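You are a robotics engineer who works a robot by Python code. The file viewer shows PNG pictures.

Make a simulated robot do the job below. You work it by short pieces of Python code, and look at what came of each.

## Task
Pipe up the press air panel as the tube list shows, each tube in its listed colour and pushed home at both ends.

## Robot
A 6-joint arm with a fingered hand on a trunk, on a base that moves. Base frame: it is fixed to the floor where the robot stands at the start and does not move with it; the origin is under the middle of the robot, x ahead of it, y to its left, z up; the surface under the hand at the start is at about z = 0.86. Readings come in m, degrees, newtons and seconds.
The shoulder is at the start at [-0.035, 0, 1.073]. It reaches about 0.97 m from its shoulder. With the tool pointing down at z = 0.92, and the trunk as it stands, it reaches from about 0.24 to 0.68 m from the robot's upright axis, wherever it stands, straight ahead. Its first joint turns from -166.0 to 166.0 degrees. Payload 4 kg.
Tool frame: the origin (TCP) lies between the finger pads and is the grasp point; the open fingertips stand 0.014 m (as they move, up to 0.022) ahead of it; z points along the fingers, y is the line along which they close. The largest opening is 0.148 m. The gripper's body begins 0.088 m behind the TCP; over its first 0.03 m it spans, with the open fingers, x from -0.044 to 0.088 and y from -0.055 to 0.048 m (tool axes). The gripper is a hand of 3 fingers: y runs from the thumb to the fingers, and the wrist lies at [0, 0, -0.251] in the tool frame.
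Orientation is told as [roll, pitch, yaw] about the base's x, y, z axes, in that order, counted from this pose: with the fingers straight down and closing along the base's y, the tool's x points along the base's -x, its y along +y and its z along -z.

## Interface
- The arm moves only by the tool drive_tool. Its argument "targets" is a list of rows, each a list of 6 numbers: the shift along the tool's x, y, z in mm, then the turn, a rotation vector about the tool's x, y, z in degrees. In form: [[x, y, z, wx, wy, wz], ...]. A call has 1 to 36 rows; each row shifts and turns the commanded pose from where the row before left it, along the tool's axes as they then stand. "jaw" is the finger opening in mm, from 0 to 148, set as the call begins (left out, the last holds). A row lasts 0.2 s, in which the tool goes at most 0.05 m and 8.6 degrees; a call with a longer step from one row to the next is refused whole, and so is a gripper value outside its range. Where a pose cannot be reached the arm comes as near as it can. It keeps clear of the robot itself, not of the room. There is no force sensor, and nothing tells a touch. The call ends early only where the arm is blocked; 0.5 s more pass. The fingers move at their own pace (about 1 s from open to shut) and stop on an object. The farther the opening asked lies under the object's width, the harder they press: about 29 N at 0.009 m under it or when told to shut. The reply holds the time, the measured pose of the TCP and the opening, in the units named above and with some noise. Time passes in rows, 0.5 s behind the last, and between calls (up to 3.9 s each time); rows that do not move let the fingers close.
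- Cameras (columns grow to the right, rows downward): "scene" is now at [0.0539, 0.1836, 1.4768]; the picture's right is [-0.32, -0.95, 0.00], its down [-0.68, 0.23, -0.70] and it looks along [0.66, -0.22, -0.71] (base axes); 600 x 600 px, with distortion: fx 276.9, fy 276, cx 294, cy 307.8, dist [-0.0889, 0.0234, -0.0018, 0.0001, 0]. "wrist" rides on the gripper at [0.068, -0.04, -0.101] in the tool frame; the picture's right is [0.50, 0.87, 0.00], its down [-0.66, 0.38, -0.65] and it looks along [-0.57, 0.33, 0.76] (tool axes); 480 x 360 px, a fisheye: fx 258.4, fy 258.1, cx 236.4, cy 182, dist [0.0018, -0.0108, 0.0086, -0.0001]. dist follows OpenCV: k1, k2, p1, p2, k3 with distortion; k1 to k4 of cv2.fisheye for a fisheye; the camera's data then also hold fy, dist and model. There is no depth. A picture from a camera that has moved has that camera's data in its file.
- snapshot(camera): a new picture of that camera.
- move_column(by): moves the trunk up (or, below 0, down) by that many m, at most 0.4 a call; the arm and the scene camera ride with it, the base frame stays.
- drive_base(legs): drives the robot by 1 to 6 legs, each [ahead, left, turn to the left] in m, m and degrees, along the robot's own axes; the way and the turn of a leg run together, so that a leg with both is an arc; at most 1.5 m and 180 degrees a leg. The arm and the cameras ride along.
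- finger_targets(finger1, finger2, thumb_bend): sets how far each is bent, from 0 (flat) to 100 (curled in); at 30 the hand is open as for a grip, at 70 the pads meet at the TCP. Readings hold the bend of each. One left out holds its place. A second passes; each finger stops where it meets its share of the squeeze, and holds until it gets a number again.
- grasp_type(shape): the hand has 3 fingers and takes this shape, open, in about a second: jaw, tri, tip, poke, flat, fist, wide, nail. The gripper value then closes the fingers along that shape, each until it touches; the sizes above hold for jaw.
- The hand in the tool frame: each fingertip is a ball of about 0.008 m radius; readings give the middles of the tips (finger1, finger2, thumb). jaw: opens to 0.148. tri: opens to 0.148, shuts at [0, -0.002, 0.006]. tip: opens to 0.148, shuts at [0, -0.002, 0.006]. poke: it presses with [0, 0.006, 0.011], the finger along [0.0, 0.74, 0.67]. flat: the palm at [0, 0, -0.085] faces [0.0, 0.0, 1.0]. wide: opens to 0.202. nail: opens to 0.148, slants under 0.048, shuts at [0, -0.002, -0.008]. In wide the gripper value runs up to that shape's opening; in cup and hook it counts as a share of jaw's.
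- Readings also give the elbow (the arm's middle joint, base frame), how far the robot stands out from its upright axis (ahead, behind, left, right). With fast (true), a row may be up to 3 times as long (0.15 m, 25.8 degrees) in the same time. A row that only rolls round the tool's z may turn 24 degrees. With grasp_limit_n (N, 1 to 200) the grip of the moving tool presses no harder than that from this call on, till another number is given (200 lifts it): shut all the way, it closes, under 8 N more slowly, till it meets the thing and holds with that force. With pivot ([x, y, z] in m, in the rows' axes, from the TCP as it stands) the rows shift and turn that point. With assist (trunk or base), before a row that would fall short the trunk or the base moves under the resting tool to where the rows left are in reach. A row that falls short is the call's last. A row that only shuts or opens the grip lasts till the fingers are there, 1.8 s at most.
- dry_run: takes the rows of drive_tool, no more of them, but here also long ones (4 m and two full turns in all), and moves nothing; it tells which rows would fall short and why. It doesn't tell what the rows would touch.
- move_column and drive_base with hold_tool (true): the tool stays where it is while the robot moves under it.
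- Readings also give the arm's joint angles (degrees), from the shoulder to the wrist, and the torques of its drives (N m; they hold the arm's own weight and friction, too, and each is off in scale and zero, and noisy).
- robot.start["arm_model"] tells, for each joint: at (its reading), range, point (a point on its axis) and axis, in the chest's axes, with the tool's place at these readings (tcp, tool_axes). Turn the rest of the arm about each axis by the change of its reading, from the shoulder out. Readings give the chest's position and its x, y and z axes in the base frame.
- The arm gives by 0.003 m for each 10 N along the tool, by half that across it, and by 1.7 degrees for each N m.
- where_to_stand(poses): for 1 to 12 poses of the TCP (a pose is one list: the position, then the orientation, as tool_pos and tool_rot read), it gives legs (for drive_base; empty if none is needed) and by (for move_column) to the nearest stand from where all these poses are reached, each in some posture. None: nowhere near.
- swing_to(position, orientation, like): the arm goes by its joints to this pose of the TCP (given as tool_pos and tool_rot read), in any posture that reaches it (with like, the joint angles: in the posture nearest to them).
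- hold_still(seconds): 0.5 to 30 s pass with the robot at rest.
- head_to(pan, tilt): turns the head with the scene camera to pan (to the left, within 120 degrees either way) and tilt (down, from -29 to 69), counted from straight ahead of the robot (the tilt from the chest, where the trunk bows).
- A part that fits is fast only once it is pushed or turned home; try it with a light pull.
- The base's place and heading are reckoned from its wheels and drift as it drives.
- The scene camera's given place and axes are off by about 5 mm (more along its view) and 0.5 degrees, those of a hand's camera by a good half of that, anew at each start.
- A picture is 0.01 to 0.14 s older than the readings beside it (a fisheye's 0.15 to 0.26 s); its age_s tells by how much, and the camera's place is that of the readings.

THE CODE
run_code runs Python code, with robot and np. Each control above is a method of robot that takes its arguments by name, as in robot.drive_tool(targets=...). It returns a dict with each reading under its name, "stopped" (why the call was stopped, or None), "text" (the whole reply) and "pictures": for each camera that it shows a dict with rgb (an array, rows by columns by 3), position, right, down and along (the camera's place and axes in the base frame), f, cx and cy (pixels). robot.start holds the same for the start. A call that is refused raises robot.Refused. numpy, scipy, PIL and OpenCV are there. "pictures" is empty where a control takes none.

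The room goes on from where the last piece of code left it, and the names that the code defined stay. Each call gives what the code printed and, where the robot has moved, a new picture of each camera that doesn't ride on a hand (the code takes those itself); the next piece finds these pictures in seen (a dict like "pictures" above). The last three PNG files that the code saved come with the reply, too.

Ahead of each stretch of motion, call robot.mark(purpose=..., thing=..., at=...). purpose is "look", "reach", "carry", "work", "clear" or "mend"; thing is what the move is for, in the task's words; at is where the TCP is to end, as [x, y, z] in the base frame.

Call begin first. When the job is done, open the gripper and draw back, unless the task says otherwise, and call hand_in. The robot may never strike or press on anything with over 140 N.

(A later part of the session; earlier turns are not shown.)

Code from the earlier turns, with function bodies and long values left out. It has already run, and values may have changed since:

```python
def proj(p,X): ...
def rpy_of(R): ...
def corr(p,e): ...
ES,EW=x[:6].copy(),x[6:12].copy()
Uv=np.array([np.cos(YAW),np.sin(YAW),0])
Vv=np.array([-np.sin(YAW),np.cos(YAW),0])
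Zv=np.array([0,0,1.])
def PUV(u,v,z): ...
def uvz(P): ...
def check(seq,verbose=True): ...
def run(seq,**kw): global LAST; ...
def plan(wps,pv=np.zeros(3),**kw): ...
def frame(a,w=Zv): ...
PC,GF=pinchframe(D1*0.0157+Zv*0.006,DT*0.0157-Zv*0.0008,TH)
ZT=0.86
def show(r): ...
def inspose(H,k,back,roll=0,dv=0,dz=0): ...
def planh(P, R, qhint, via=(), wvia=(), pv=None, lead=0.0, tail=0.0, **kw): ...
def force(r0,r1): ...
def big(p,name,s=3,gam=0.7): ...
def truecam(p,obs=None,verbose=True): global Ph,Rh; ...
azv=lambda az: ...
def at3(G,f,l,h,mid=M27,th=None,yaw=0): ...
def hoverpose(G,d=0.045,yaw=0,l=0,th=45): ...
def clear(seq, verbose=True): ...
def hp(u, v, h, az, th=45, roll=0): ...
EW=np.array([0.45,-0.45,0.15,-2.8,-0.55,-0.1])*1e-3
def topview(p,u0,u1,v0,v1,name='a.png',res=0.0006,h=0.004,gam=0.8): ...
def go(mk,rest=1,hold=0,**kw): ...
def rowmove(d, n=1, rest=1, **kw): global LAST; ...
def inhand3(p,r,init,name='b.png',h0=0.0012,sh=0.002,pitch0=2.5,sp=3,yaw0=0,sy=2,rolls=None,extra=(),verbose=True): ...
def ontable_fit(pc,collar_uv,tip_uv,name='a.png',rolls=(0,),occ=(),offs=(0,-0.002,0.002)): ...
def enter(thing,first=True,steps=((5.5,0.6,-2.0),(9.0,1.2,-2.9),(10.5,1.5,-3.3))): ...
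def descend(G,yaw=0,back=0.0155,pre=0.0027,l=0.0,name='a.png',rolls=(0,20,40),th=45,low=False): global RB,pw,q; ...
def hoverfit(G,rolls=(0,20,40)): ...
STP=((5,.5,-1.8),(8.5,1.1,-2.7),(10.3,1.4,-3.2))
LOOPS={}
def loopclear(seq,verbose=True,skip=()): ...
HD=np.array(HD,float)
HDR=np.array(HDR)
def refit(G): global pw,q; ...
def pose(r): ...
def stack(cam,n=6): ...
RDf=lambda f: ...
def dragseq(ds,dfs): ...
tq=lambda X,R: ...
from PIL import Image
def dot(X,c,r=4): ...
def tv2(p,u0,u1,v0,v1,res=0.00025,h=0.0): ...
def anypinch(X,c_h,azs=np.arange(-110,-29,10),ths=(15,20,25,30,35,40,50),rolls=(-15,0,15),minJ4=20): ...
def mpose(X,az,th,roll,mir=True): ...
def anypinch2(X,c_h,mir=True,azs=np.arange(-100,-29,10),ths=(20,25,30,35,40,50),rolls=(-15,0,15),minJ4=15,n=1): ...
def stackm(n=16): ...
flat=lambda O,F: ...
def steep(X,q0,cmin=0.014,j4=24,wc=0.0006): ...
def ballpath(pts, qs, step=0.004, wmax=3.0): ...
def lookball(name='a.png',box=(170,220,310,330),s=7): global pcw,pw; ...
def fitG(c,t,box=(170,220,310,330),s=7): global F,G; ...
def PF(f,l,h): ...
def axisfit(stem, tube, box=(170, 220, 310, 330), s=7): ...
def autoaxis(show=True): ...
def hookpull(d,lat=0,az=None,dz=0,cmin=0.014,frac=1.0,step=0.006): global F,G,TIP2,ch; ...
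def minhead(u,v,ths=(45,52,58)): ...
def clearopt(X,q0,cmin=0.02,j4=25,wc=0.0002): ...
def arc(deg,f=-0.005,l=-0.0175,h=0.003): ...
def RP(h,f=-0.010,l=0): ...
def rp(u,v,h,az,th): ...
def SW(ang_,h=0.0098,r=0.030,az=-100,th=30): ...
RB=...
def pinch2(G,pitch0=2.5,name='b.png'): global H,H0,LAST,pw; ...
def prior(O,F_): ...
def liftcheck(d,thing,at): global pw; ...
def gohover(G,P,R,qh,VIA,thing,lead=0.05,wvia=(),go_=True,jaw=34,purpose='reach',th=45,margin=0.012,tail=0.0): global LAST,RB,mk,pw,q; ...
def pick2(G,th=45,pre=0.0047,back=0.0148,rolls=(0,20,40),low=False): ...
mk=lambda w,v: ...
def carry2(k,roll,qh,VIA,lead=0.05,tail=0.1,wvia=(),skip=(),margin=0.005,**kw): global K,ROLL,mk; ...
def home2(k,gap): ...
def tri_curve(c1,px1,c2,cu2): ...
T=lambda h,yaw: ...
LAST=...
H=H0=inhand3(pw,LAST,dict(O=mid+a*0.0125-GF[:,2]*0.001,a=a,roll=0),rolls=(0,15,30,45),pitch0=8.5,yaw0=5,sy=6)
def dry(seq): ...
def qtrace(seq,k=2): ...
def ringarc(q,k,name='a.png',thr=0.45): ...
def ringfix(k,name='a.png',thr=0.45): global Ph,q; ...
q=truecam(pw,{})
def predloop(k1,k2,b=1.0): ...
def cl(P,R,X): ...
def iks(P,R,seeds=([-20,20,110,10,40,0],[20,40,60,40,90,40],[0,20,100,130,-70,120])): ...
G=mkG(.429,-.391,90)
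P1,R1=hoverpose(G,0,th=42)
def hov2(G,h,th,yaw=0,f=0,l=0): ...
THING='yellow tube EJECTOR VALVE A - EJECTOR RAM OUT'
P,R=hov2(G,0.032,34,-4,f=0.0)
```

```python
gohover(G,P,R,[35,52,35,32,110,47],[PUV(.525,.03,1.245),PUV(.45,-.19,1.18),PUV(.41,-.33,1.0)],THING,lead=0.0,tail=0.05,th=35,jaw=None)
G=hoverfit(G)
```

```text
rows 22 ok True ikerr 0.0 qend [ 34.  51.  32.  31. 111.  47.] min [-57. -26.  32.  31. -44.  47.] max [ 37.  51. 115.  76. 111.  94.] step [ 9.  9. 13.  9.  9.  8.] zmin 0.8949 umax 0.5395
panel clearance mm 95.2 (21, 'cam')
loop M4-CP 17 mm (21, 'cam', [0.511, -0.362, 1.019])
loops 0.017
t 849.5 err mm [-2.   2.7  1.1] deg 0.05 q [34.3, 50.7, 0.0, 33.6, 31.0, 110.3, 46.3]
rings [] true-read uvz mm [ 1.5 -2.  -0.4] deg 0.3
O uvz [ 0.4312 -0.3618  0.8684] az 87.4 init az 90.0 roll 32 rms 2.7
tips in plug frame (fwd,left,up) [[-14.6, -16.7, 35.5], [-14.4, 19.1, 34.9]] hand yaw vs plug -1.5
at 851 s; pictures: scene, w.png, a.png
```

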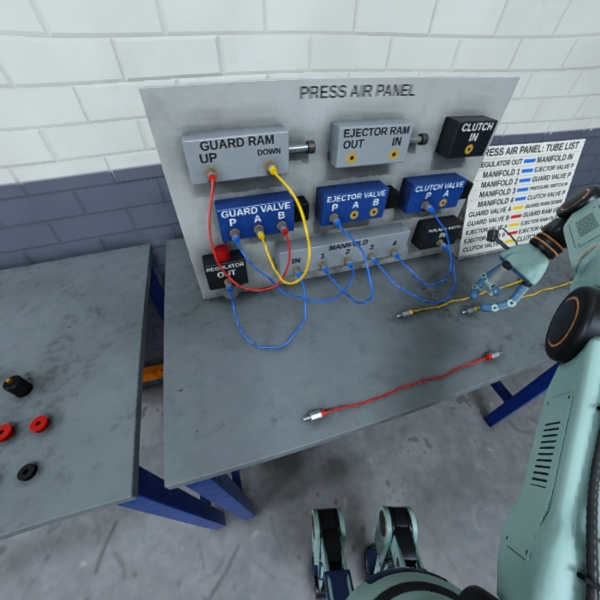

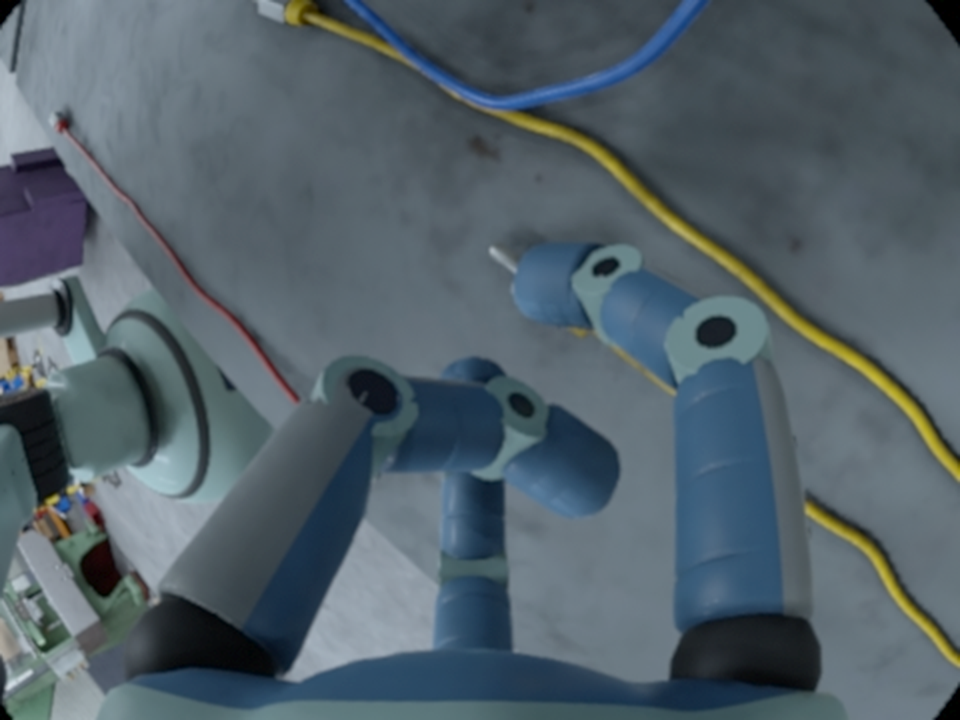

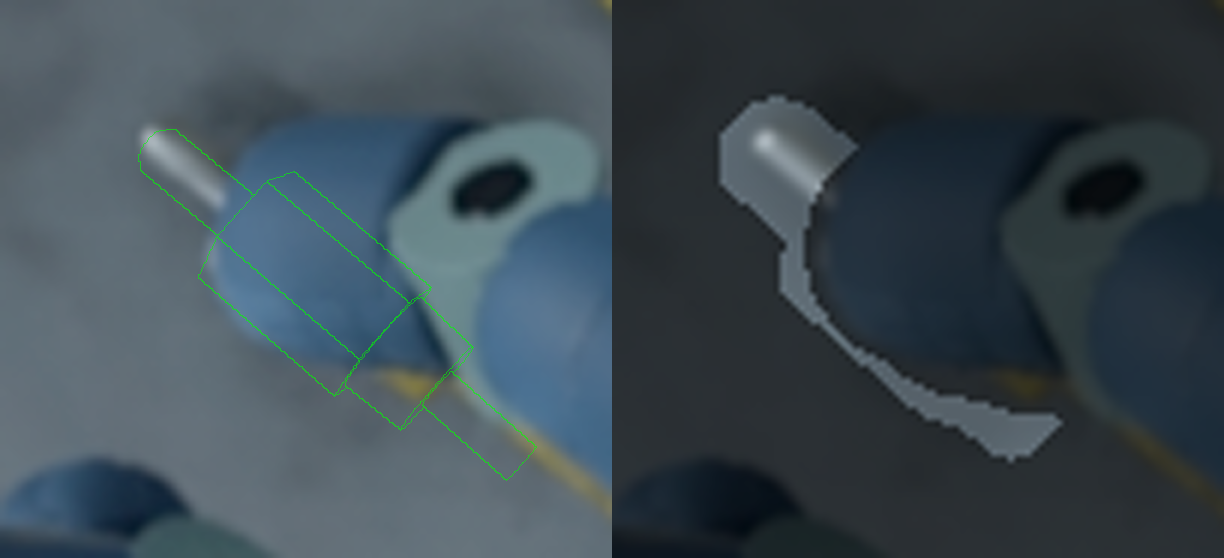

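```python
ps=stack('scene',10); topview(ps,0.22,0.66,-0.85,0.25,name='b.png',res=0.0008)
I=tv2(q,0.39,0.50,-0.50,-0.32,res=0.0002,h=0.005); Image.fromarray(I).save('a.png')
pc=corr(ps,ES); G2=ontable_fit(pc,proj(pc,G['O']-G['a']*0.026)[0],proj(pc,G['O']+G['a']*0.014)[0],name='c.png',rolls=(0,30))
```

```text
O uvz [ 0.432  -0.3599  0.8684] az 85.3 init az 87.5 roll 31 rms 6.4
at 851 s; pictures: b.png, a.png, c.png
```

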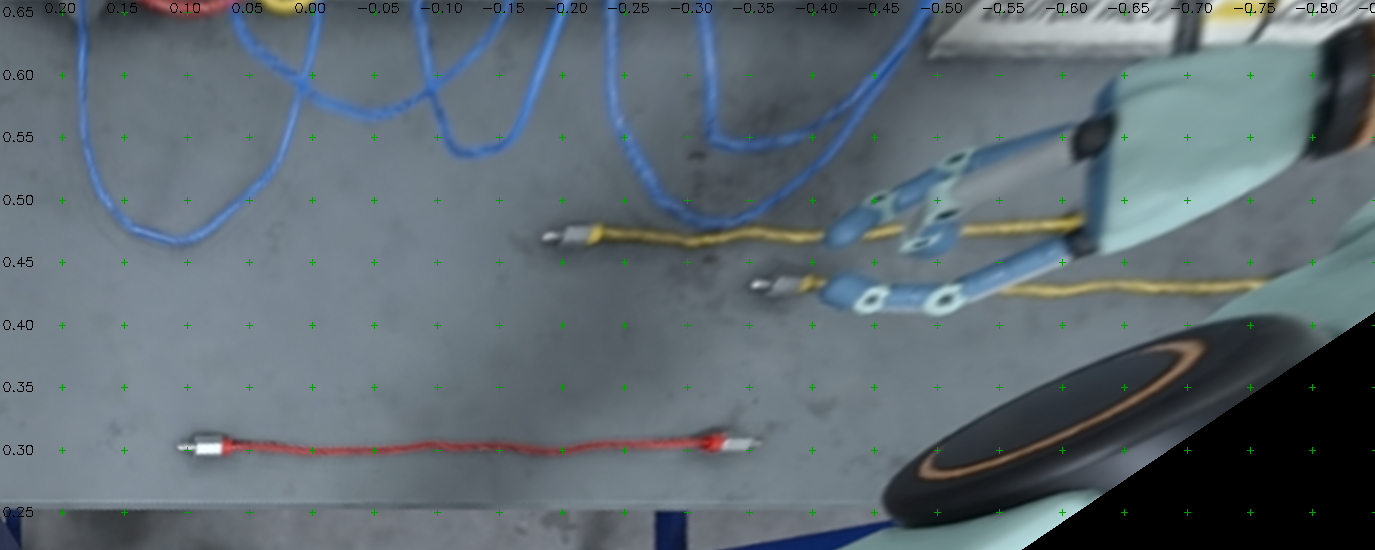

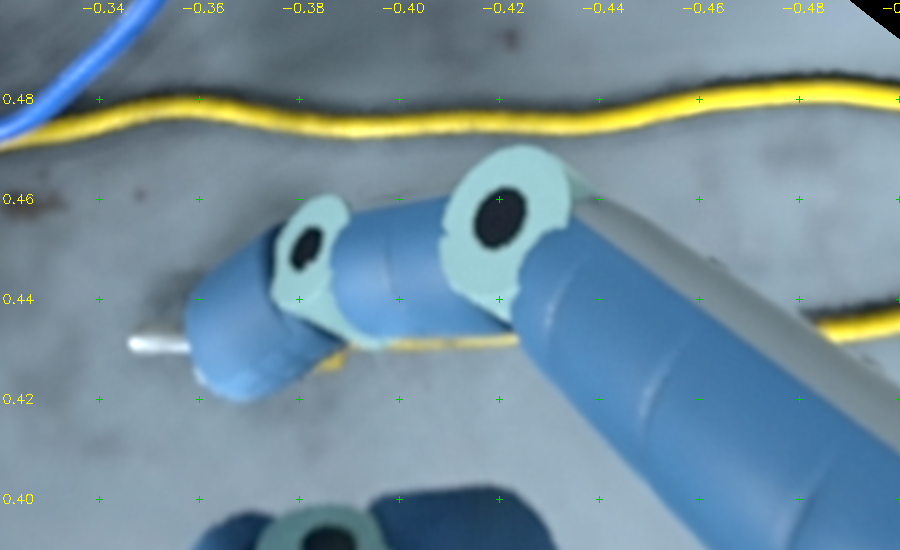

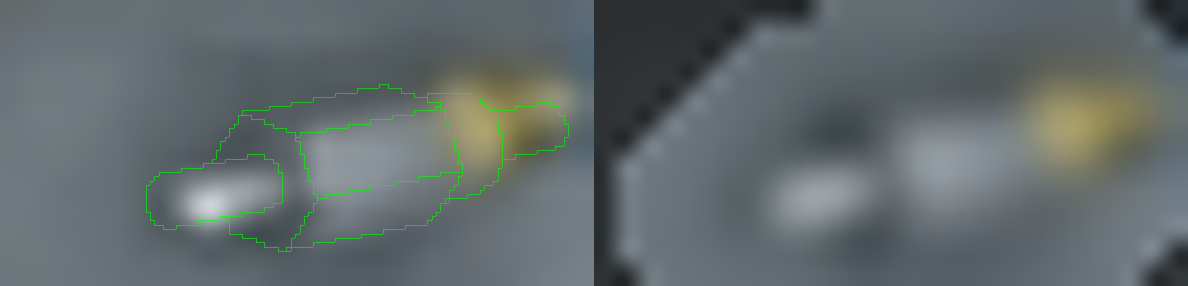

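```python
G=dict(O=PUV(.4315,-.3612,ZT+.007),a=azv(89),roll=30)
ft=np.array(LAST['fingertips']); mid=(ft[0]+ft[1])/2; mid[0]=0; mid[2]=0.006
seq=plan([at3(G,-0.016,0,0.021,mid=mid,th=36,yaw=-3)],mid,w=6,v=0.016,ramp=1); print(check(seq),dry(seq))
run(seq+[seq[-1]]); pw=stack('wrist',8); q=truecam(pw); G=hoverfit(G)
```

```text
rows 3 ok True ikerr 0.0 qend [ 34.  53.  33.  32. 110.  46.] min [ 34.  51.  33.  31. 110.  46.] max [ 34.  53.  34.  32. 110.  46.] step [0. 2. 1. 0. 0. 0.] zmin 0.8748 umax 0.5266
True True
t 852.0 err mm [ 1.8 -0.1 -0.2] deg 0.3 q [34.4, 54.1, 0.0, 31.1, 32.0, 110.9, 46.4]
rings [] true-read uvz mm [-0.9 -1.9 -0.3] deg 0.11
O uvz [ 0.4316 -0.3608  0.868 ] az 89.0 init az 89.0 roll 35 rms 7.0
tips in plug frame (fwd,left,up) [[-17.6, -16.6, 14.1], [-16.4, 19.2, 13.8]] hand yaw vs plug -3.0
at 852 s; pictures: scene, a.png
```

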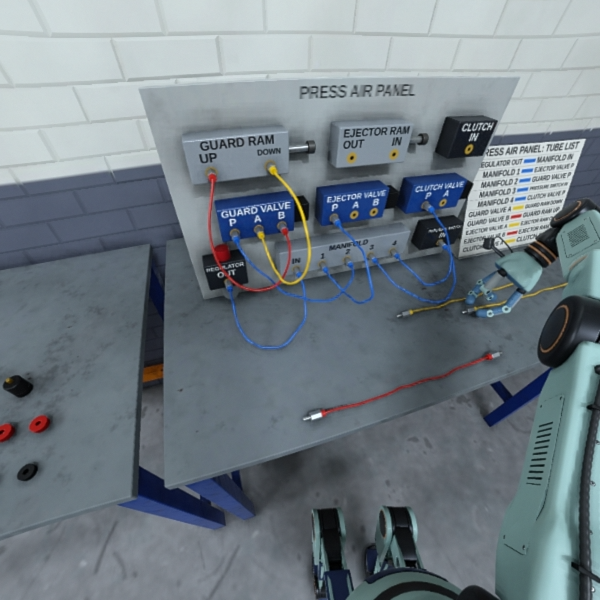

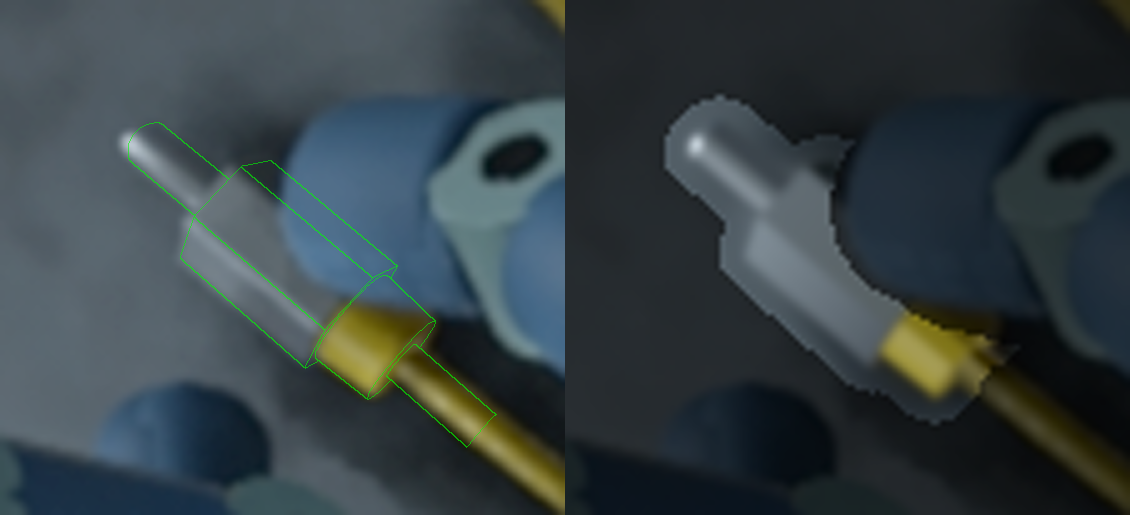

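```python
def pick2(G,th=45,pre=0.0047,back=0.0148,rolls=(0,20,40),low=False,yaw=0):
    G,t,f=descend(G,yaw=yaw,pre=pre,rolls=rolls,back=back,th=th,low=low); c=t[:2].mean(0)
    good=lambda: abs(c[1])<1.8 and -17<c[0]<-12.8 and -15.5<f[2]<-7.5 and abs(t[0,2]-t[1,2])<1.8
    if not good() and abs(c[1])<3.5 and -20<c[0]<-10 and f[2]>-11:
        F=frame(G['a']); rowmove((F[:,0]*(-15-c[0])-F[:,1]*c[1]-Zv*np.clip((9.5+f[2])*0.37,0,3.2))*1e-3,rest=1); f=force(RB,LAST); print('trimmed',f); G,t=refit(G); c=t[:2].mean(0)
    if good(): pinch2(G,pitch0=2.5+(45-th)*0.85)
    else: print('NOT CLOSED')
    return G
RB=LAST
G=pick2(G,th=36,low=True,yaw=-2)
```

```text
t 853.7 err mm [-1.4 -0.9  6. ] deg 0.19 q [33.9, 54.6, 0.0, 32.1, 31.4, 109.7, 44.8]
bench force [ -1.1   0.7 -14.6]
rings [] true-read uvz mm [ 2.8 -1.1 -2.1] deg 0.14
O uvz [ 0.4346 -0.3603  0.8683] az 89.9 init az 88.8 roll 27 rms 7.0
tips in plug frame (fwd,left,up) [[-16.0, -16.7, 0.2], [-13.8, 18.2, -0.4]] hand yaw vs plug -2.7
854.9 fingers [67.0, 68.0, 100.0] [[0.0141, 0.0037, 0.0045], [-0.013, 0.0016, 0.0054], [0.0002, 0.0282, -0.04]] 0.0384
pitch before 8.1 F [ 0.3  0.2 -2.6]
pinch in plug frame mm [-12.9   0.    2.7] yaw,pitch [-1.5  8.8] roll 25 tip(G) [30.1 -1.3  6. ] rms 7.85
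at 855 s; pictures: scene, a.png, b.png
```

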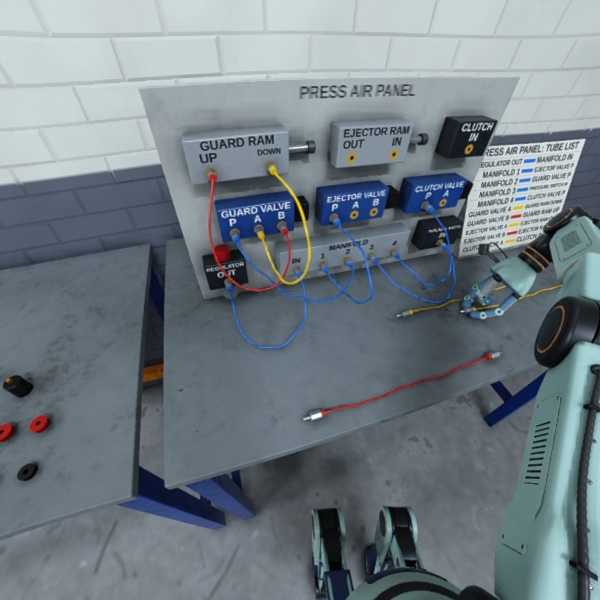

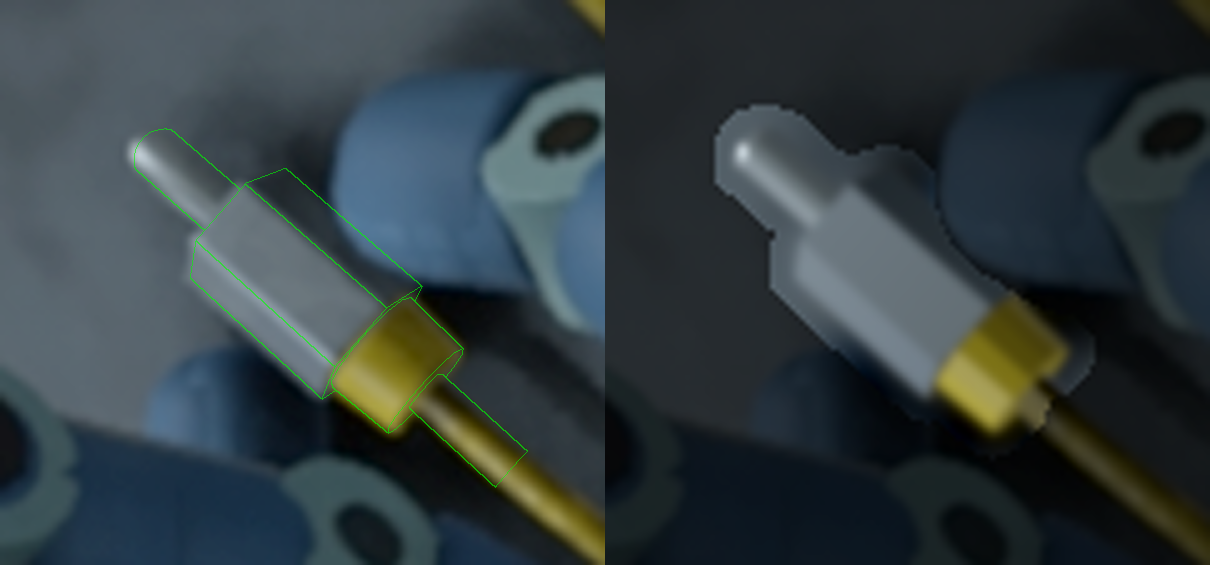

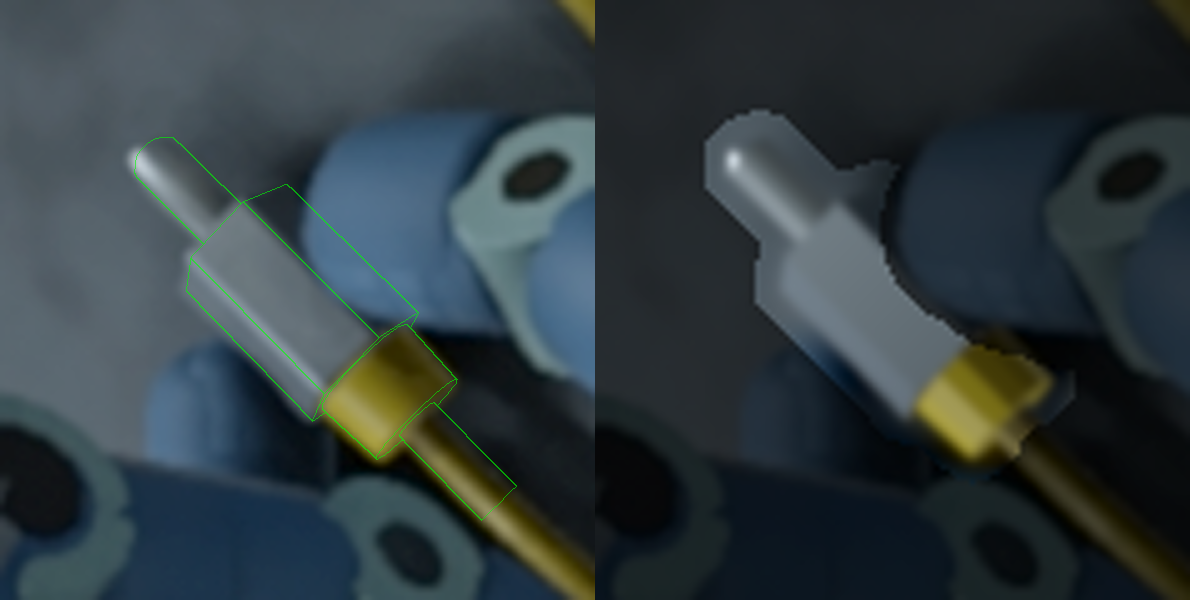

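```python
P0,R0_=pose(LAST); C0=P0+R0_@(H['O']-H['a']*0.028); print(uvz(C0))
pvc=H['O']-H['a']*0.028
W=[hp(.425,-.365,.026,85,36),hp(.385,-.25,.035,74,37),hp(.36,-.08,.04,60,38),hp(.358,.05,.04,60,38),hp(.362,.125,.04,66,38)]
sq=plan(W,pvc,w=7.5,v=0.035); print(check(sq),clear(sq),loopclear(sq),dry(sq)); qtrace(sq)
```

```text
[ 0.4303 -0.3841  0.8686]
rows 17 ok True ikerr 0.0 qend [-16.  -6. 131.  53.  41.  72.] min [-16.  -7.  33.  31.  41.  43.] max [ 34.  55. 132.  54. 109.  72.] step [ 6.  8. 15.  3.  7.  4.] zmin 0.8648 umax 0.5262
panel clearance mm 94.9 (0, 'cam')
loop EP-M1 3 mm (11, 'cam', [0.437, -0.054, 1.019])
loop M4-CP -11 mm (2, 'cam', [0.491, -0.358, 1.004])
loop GA-GD 20 mm (16, 'cam', [0.46, 0.07, 1.053])
True 0.09492238231095274 -0.010718726864792747 True
0 [ 34.  52.  37.  31. 108.  44.] [ 0.429 -0.367  0.874] az 86 el -9
2 [33. 36. 64. 33. 95. 43.] [ 0.412 -0.314  0.891] az 81 el -9
4 [32. 24. 86. 36. 84. 44.] [ 0.39  -0.247  0.895] az 75 el -8
6 [ 28.  14. 103.  41.  75.  47.] [ 0.377 -0.179  0.898] az 69 el -8
8 [ 23.   5. 116.  46.  67.  51.] [ 0.368 -0.109  0.9  ] az 63 el -7
10 [ 14.  -2. 125.  50.  58.  56.] [ 0.364 -0.039  0.9  ] az 60 el -7
12 [  3.  -6. 130.  53.  50.  63.] [0.363 0.031 0.9  ] az 60 el -7
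14 [-10.  -7. 132.  54.  43.  69.] [0.365 0.101 0.9  ] az 63 el -7
16 [-16.  -6. 131.  53.  41.  72.] [0.367 0.136 0.9  ] az 66 el -7
at 855 s; pictures: scene
```

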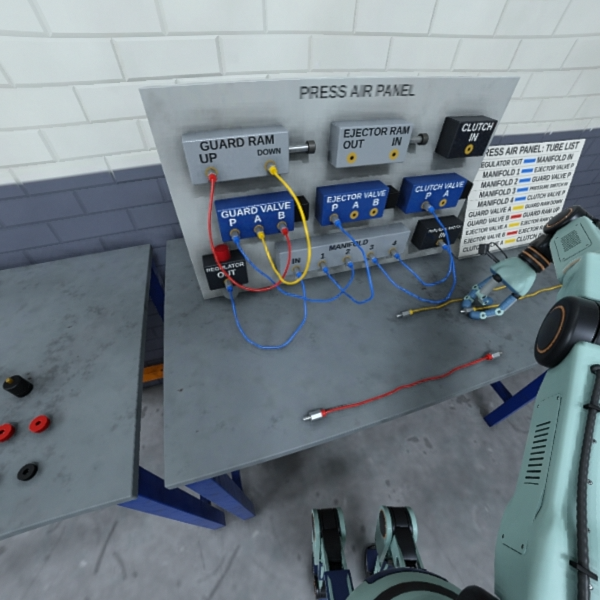

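```python
W=[hp(.42,-.375,.02,82,37,-8),hp(.39,-.29,.035,78,42,-20),hp(.368,-.10,.04,75,45,-22),hp(.362,.04,.04,75,45,-22),hp(.362,.125,.04,75,45,-20)]
sq=plan(W,pvc,w=7.5,v=0.035); print(check(sq),clear(sq),loopclear(sq),dry(sq)); qtrace(sq)
print([round(float(((P_+HD@R_.T)[:,2]-HDR).min()-ZT),3) for P_,R_ in sq])
```

```text
rows 18 ok True ikerr 0.0 qend [-12.  -9. 140.  79.  39.  25.] min [-12.  -9.  33.  31.  39.  14.] max [ 39.  55. 140.  79. 109.  45.] step [ 7.  8. 16.  5.  7.  7.] zmin 0.8604 umax 0.5225
panel clearance mm 98.6 (0, 'cam')
loop EP-M1 36 mm (12, 'cam', [0.439, -0.054, 1.025])
loop M4-CP 17 mm (1, 'cam', [0.495, -0.362, 1.008])
True 0.09856583163677024 0.017264647152198984 True
0 [ 35.  52.  38.  32. 106.  43.] [ 0.43  -0.372  0.87 ] az 86 el -9
2 [38. 37. 67. 41. 91. 31.] [ 0.412 -0.344  0.887] az 79 el -6
4 [39. 25. 90. 49. 83. 19.] [ 0.392 -0.278  0.896] az 77 el -3
6 [ 36.  17. 105.  52.  77.  16.] [ 0.381 -0.21   0.899] az 76 el -2
8 [ 31.   9. 117.  57.  72.  14.] [ 0.374 -0.141  0.901] az 76 el -1
10 [ 24.   3. 126.  62.  66.  14.] [ 0.369 -0.072  0.902] az 75 el 0
12 [ 15.  -3. 134.  67.  58.  16.] [ 0.366 -0.002  0.902] az 75 el 0
14 [  2.  -7. 139.  74.  50.  19.] [0.364 0.067 0.902] az 75 el 0
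16 [-10.  -9. 140.  78.  41.  24.] [0.365 0.128 0.902] az 75 el 0
17 [-12.  -9. 140.  79.  39.  25.] [0.365 0.136 0.902] az 75 el 0
[-0.001, 0.005, 0.013, 0.017, 0.02, 0.021, 0.022, 0.023, 0.024, 0.024, 0.024, 0.024, 0.024, 0.024, 0.024, 0.025, 0.025, 0.025]
at 855 s; pictures: scene
```

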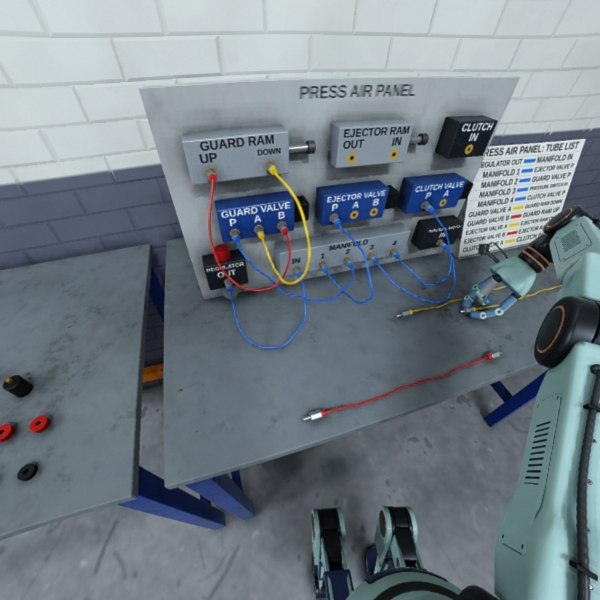

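```python
Pt=inspose(H,'EA',.014,20)[0]
if liftcheck(PUV(-.009,.008,.017),THING,Pt):
    mk=lambda w,v: plan(W[1:],pvc,w=w,v=v*0.88)
    sq=mk(7.5,.04); m=loopclear(sq)
    if m>0.008:
        go(mk,rest=1); show(LAST)
        ps=stack('scene',8); topview(ps,0.22,0.66,-0.65,0.25,name='b.png',res=0.0007); pw=stack('wrist',4); big(pw,'w.png',2)
```

```text
tips [[0.0148, 0.0092, 0.0077], [-0.01, 0.0002, 0.0042]] dist 26.6
loop EP-M1 36 mm (11, 'cam', [0.439, -0.054, 1.025])
loop M4-CP 2 mm (0, 'cam', [0.5, -0.363, 1.012])
at 856 s; pictures: scene
```

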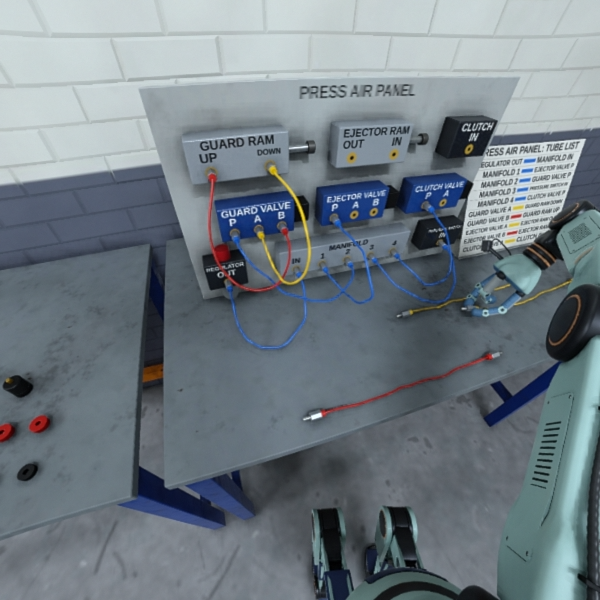

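```python
pw=stack('wrist',8); big(pw,'w.png',2); show(LAST)
H1=inhand3(pw,LAST,H,rolls=(0,15,30,45),pitch0=9,sp=4,sy=6,sh=0.004)
```

```text
855.8 fingers [64.0, 70.0, 100.0] [[0.0148, 0.0092, 0.0077], [-0.01, 0.0002, 0.0042], [0.0002, 0.0282, -0.04]] 0.0383
pinch in plug frame mm [-12.9   0.3  -0.3] yaw,pitch [-13.4   4.8] roll 58 tip(G) [28.4 -8.9  5. ] rms 5.85
at 856 s; pictures: w.png, b.png
```

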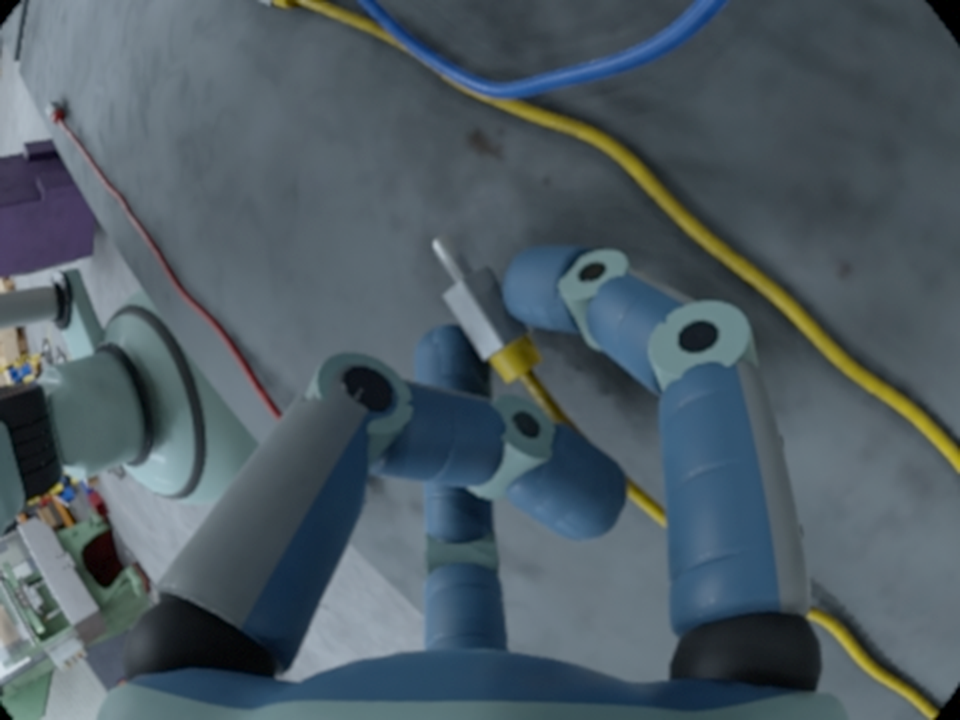

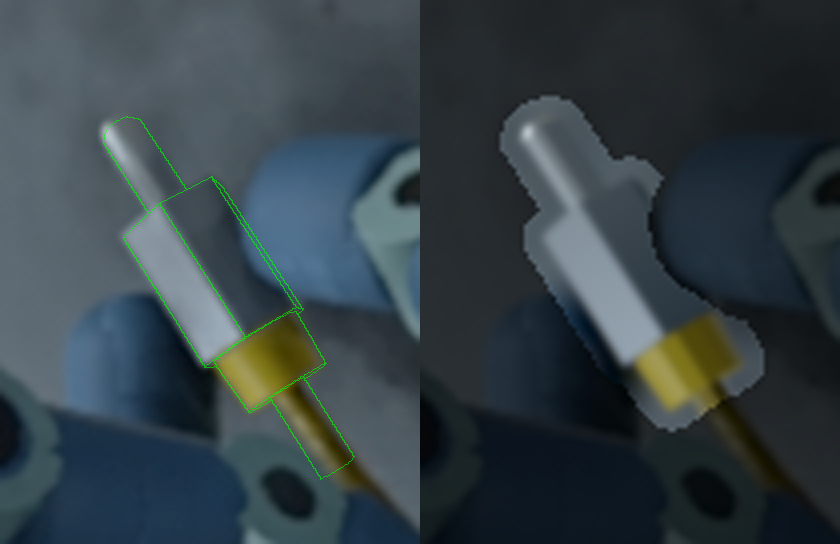

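```python
H=H0=H1; pvc=H['O']-H['a']*0.028; P0,R0_=pose(LAST); print(uvz(P0+R0_@pvc)); loopclear([(P0,R0_)])
W=[hp(.408,-.365,.03,84,38,-12),hp(.385,-.28,.038,81,42,-23),hp(.368,-.10,.04,80,45,-25),hp(.362,.04,.04,80,45,-25),hp(.362,.125,.04,80,45,-22)]
mk=lambda w,v: plan(W,pvc,w=w,v=v*0.85)
sq=mk(7.5,.04); ok=check(sq); m=loopclear(sq); print(ok,m,dry(sq)); print([round(loopclear([s],False)*1000) for s in sq])
```

```text
[ 0.4227 -0.3754  0.8851]
loop M4-CP 6 mm (0, 'cam', [0.5, -0.363, 1.012])
rows 19 ok True ikerr 0.0 qend [-11.  -7. 139.  77.  43.  20.] min [-11.  -7.  40.  31.  43.   8.] max [ 39.  50. 139.  77. 108.  43.] step [ 7.  6. 13.  5.  6.  8.] zmin 0.8729 umax 0.5158
loop EP-M1 39 mm (13, 'cam', [0.439, -0.054, 1.025])
loop M4-CP 7 mm (0, 'cam', [0.5, -0.363, 1.012])
True 0.0066615960149448445 True
[7, 13, 30, 42, 59, 64, 71, 81, 92, 98, 78, 55, 40, 39, 52, 61, 49, 48, 47]
at 856 s; pictures: scene
```

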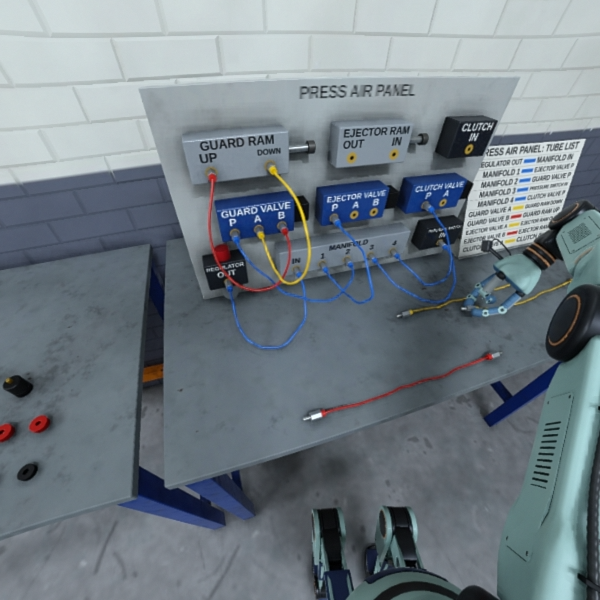

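```python
go(mk,rest=1); show(LAST)
ps=stack('scene',8); topview(ps,0.22,0.66,-0.65,0.25,name='b.png',res=0.0007); pw=stack('wrist',6); big(pw,'w.png',2)
```

```text
t 860.5 err mm [-2.1 -0.8  1.3] deg 0.32 q [-10.6, -7.1, 0.0, 139.1, 76.8, 43.2, 20.8]
860.5 fingers [64.0, 71.0, 100.0] [[0.0152, 0.0102, 0.0069], [-0.0095, -0.0002, 0.004], [0.0002, 0.0282, -0.04]] 0.0378
at 861 s; pictures: scene, b.png, w.png
```

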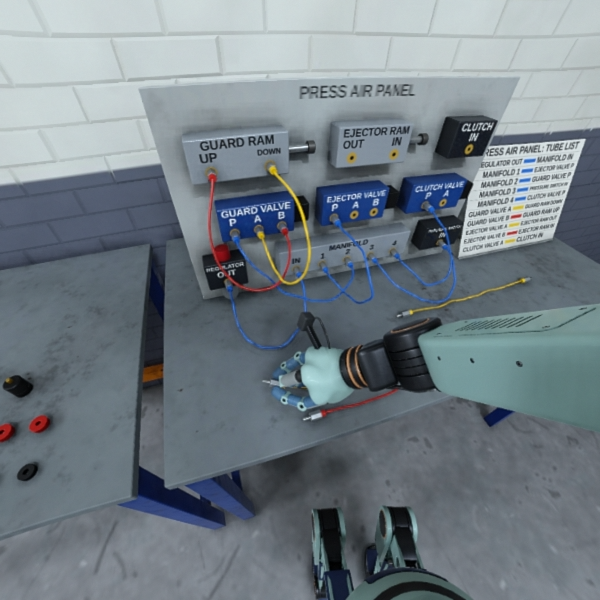

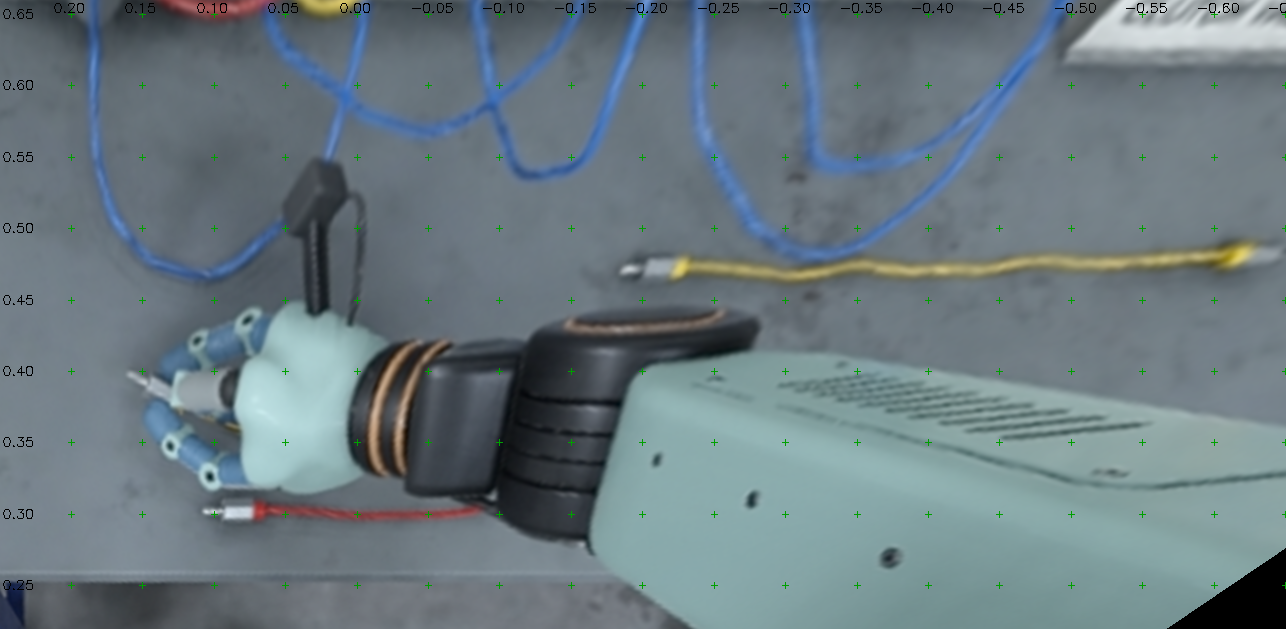

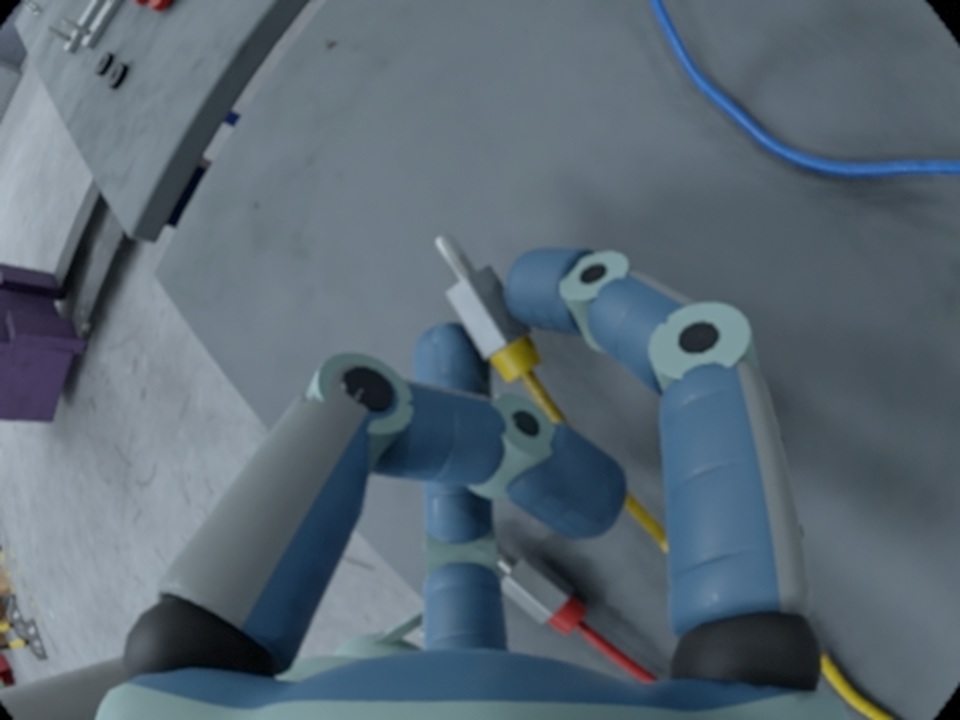

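```python
H=H0=inhand3(pw,LAST,H,rolls=(H['roll']-8,H['roll'],H['roll']+8),pitch0=6,sp=4,yaw0=-14,sy=5,sh=0.003)
for ro in (5,15,25,35):
    P,R=inspose(H,'EA',.014,ro); print(ro,iks(P,R),cl(*inspose(H,'EA',-.007,ro),LOOPS['EP-M1']))
P,R=inspose(H,'EA',.014,20)
VIA=[PUV(.365,.06,.995),PUV(.37,-.07,1.07),PUV(.44,-.135,1.09),PUV(.53,-.12,1.075)]
sq=planh(P,R,np.array([9,10,80,46,62,140.]),via=VIA,lead=0.03,tail=0.1,w=7.5,v=0.034); print(check(sq),clear(sq),loopclear(sq),dry(sq)); qtrace(sq)
def plugclear(seq):
    out={}
    for nm,X in LOOPS.items():
        out[nm]=min(np.linalg.norm(np.array([P_+R_@(H['O']+H['a']*s) for s in (0.014,0,-0.015,-0.028,-0.05)])[:,None]-X[None],axis=2).min() for P_,R_ in seq)
    return {k:int(v*1000) for k,v in out.items() if v<0.08}
print(plugclear(sq)); T_=PUV(.36,-.25,ZT); print([round(float(np.linalg.norm(P_+R_@(H['O']-H['a']*0.028)-T_)),2) for P_,R_ in sq])
```

```text
pinch in plug frame mm [-13.4   0.    0.2] yaw,pitch [-14.7   4.5] roll 2 tip(G) [28.3 -9.8  4.5] rms 5.41
5 [[5, 5, 88, 39, 49, 126], [5, 5, 88, -141, -49, -54]] (10, 'f2')
15 [[9, 8, 86, 50, 55, 123], [9, 8, 86, -130, -55, -57]] (15, 'f2')
25 [[13, 11, 86, 59, 62, 121], [13, 11, 86, -121, -62, -59]] (18, 'f2')
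35 [[15, 13, 85, 67, 68, 121], [15, 13, 85, -113, -68, -59]] (21, 'f2')
rows 18 ok True ikerr 0.0 qend [ 11.   9.  86.  55.  59. 122.] min [-11. -30.  86.  55.  43.  21.] max [ 24.   9. 140.  77.  59. 122.] step [5. 6. 7. 2. 1. 8.] zmin 0.8925 umax 0.5878
panel clearance mm 36.6 (17, 'f21')
loop EP-M1 15 mm (17, 'f2', [0.551, -0.06, 1.066])
True 0.03662496701729201 0.015163195189313418 True
0 [-10.  -9. 140.  77.  43.  21.] [0.363 0.133 0.909] az 80 el 0
2 [ -5. -17. 140.  75.  45.  31.] [0.364 0.099 0.955] az 70 el 2
4 [  3. -24. 139.  71.  47.  46.] [0.365 0.053 1.001] az 57 el 5
6 [ 12. -29. 137.  69.  49.  59.] [ 0.363 -0.002  1.036] az 44 el 6
8 [ 21. -30. 132.  66.  51.  72.] [ 0.367 -0.06   1.066] az 30 el 7
10 [ 24. -22. 122.  62.  53.  87.] [ 0.399 -0.109  1.084] az 20 el 7
12 [ 22. -11. 109.  59.  55. 101.] [ 0.455 -0.137  1.089] az 14 el 5
14 [ 16.  -0.  97.  56.  58. 116.] [ 0.517 -0.124  1.078] az 13 el 2
16 [ 12.   8.  87.  55.  59. 122.] [ 0.57  -0.107  1.063] az 15 el 1
17 [ 11.   9.  86.  55.  59. 122.] [ 0.577 -0.105  1.061] az 15 el 1
{'EP-M1': 47, 'REG-MIN': 76, 'GA-GD': 76}
[0.37, 0.36, 0.35, 0.34, 0.32, 0.31, 0.3, 0.29, 0.28, 0.27, 0.26, 0.26, 0.27, 0.28, 0.29, 0.3, 0.32, 0.32]
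at 861 s; pictures: scene, b.png
```

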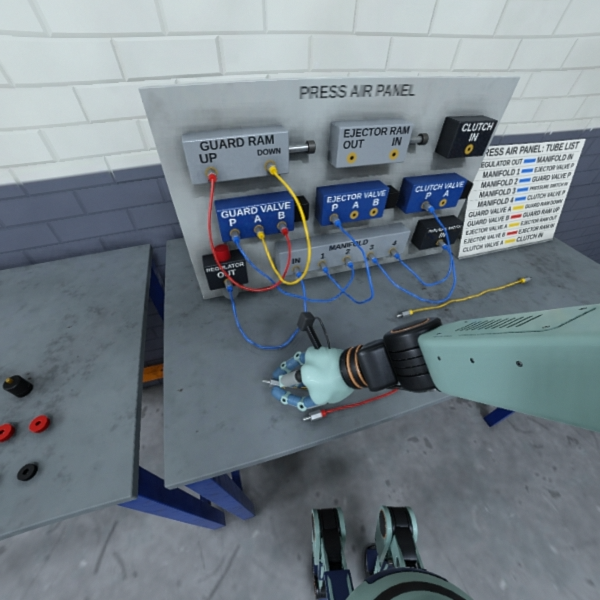

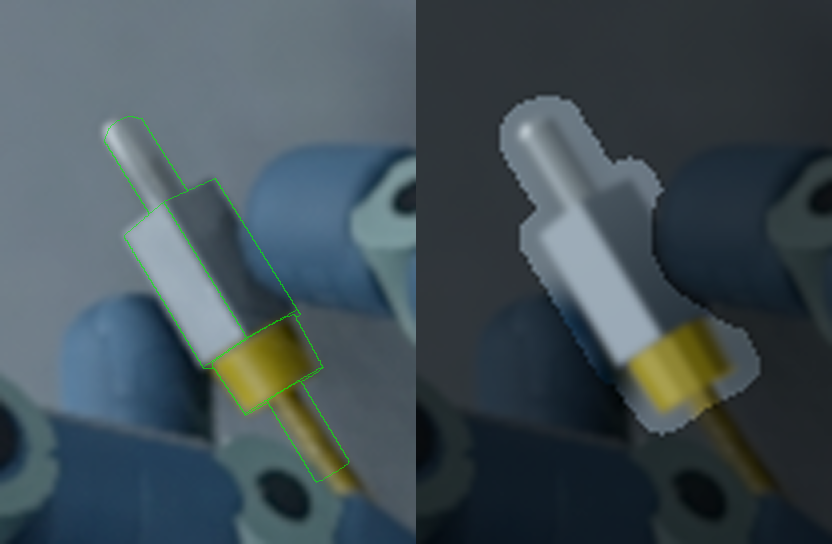

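```python
robot.mark(purpose='carry',thing=THING,at=P.round(3).tolist())
e=carry2('EA',20,[11,9,86,55,59,122],VIA,lead=0.03,pitch0=5,sp=3,yaw0=-14.5,sy=3); print(e)
```

```text
rows 18 ok True ikerr 0.0 qend [ 11.   9.  86.  55.  59. 122.] min [-11. -30.  86.  55.  43.  21.] max [ 24.   9. 140.  77.  59. 122.] step [5. 6. 7. 2. 1. 8.] zmin 0.8925 umax 0.5878
panel clearance mm 36.6 (17, 'f21')
loop EP-M1 15 mm (17, 'f2', [0.551, -0.06, 1.066])
t 864.6 err mm [-0.9  0.8 -0.8] deg 0.59 q [10.9, 8.9, 0.0, 86.0, 54.3, 58.1, 122.3]
864.6 fingers [64.0, 71.0, 100.0] [[0.0152, 0.0102, 0.0069], [-0.0095, -0.0002, 0.004], [0.0002, 0.0282, -0.04]] 0.0378
pinch in plug frame mm [-13.5   0.3  -0.5] yaw,pitch [-16.    6.8] roll 4 tip(G) [ 27.9 -10.7   6.3] rms 5.02
  EA [1.7 0.6] q 0.038 r 9.66 True
rings ['EA', 'EB', 'EO'] cam shift uvz mm [ 0.4 -0.9 -0.8] res px [ 0.09 -0.03 -0.04  0.02 -0.03 -0.  ]
tip-port uvz mm [-13.6  -3.6   0.8] yaw,pitch [-2.5  1.7]
patches ['EA', 'EB', 'EO', 'EPl', 'EAl', 'EBl', 't0', 't1', 't2', 't3', 't4', 't5', 't6']
[-13.5938  -3.6077   0.7715]
at 865 s; pictures: scene, b.png, w.png
```

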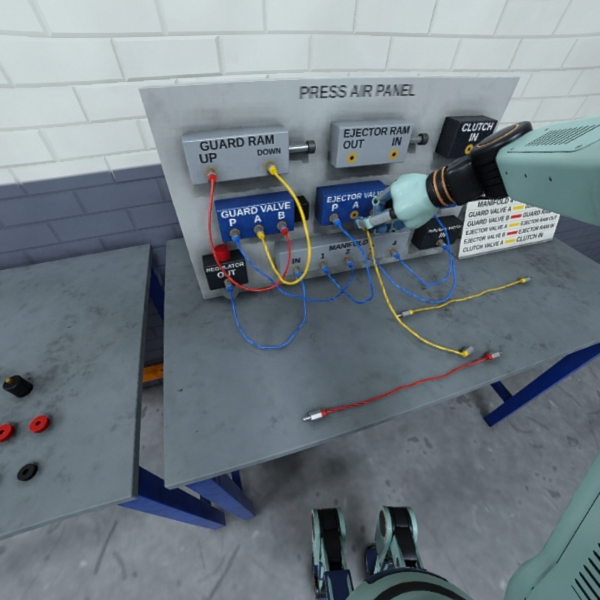

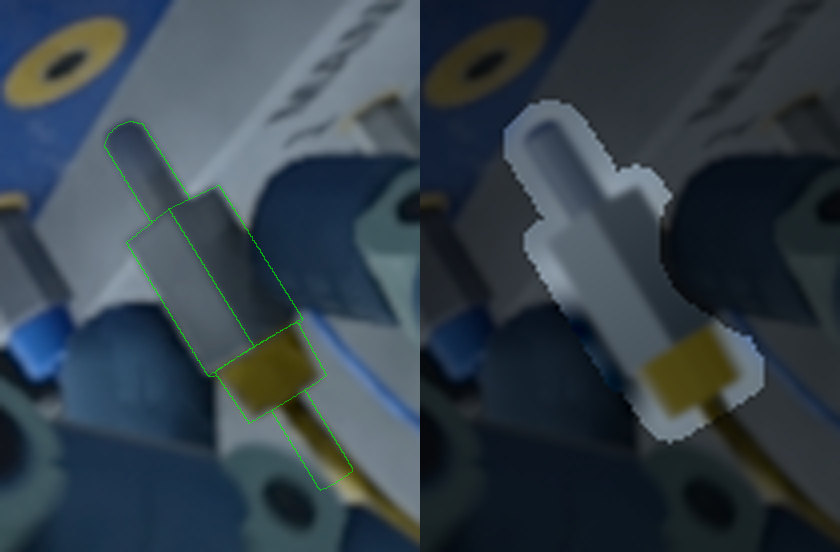

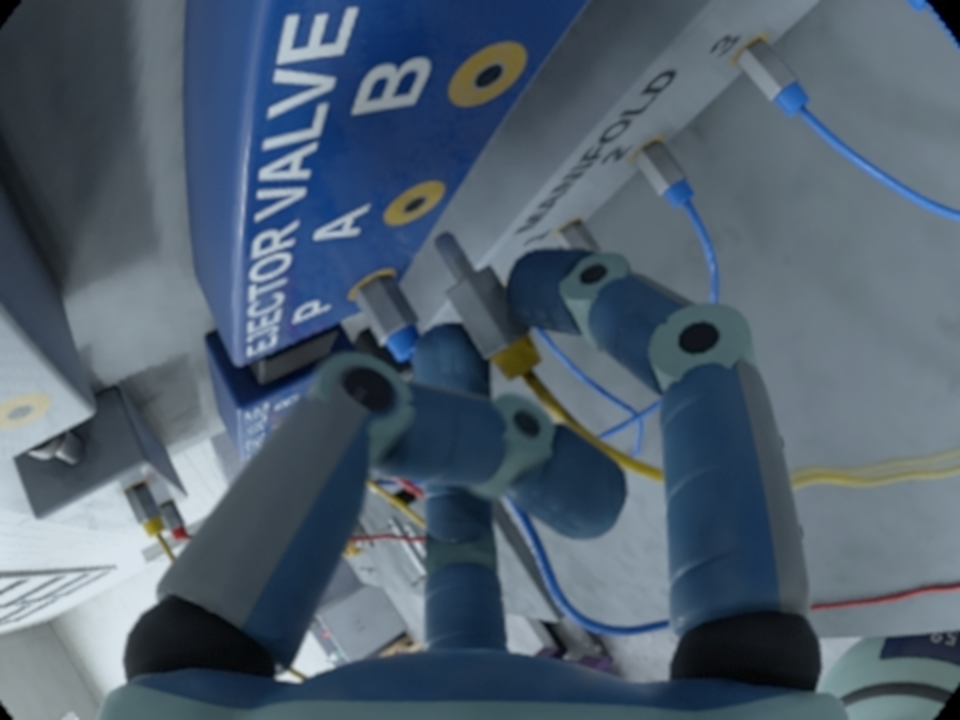

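```python
dep=enter(THING,steps=STP); print(dep)
```

```text
t 866.6 err mm [ 0.7 -1.3  0.2] deg 0.57 q [10.1, 13.0, 0.0, 78.9, 51.3, 62.3, 125.3]
mouth hand [ 1.6 -0.3  0. ] collar shift fwd,side [-0.  -0.2] cc 0.99 depth 1.5 F [-0.8 -0.3  1.2]
t 867.6 err mm [-1.3 -0.1  1.7] deg 0.22 q [10.0, 13.3, 0.0, 78.2, 51.1, 62.3, 125.8]
5 hand [ 4.  -0.2  0.8] collar shift fwd,side [-1.1  0.4] cc 0.99 depth 2.9 F [1.2 0.1 0.6]
t 868.6 err mm [ 1.2 -1.5 -0.7] deg 0.3 q [9.7, 14.1, 0.0, 77.0, 50.7, 62.5, 126.4]
8.5 hand [ 8.4 -1.   1.2] collar shift fwd,side [-4.7 -0.3] cc 0.977 depth 3.7 F [ 3.3  1.2 -0.4]
HALT
3.7365893581971914
at 869 s; pictures: scene, a.png
```

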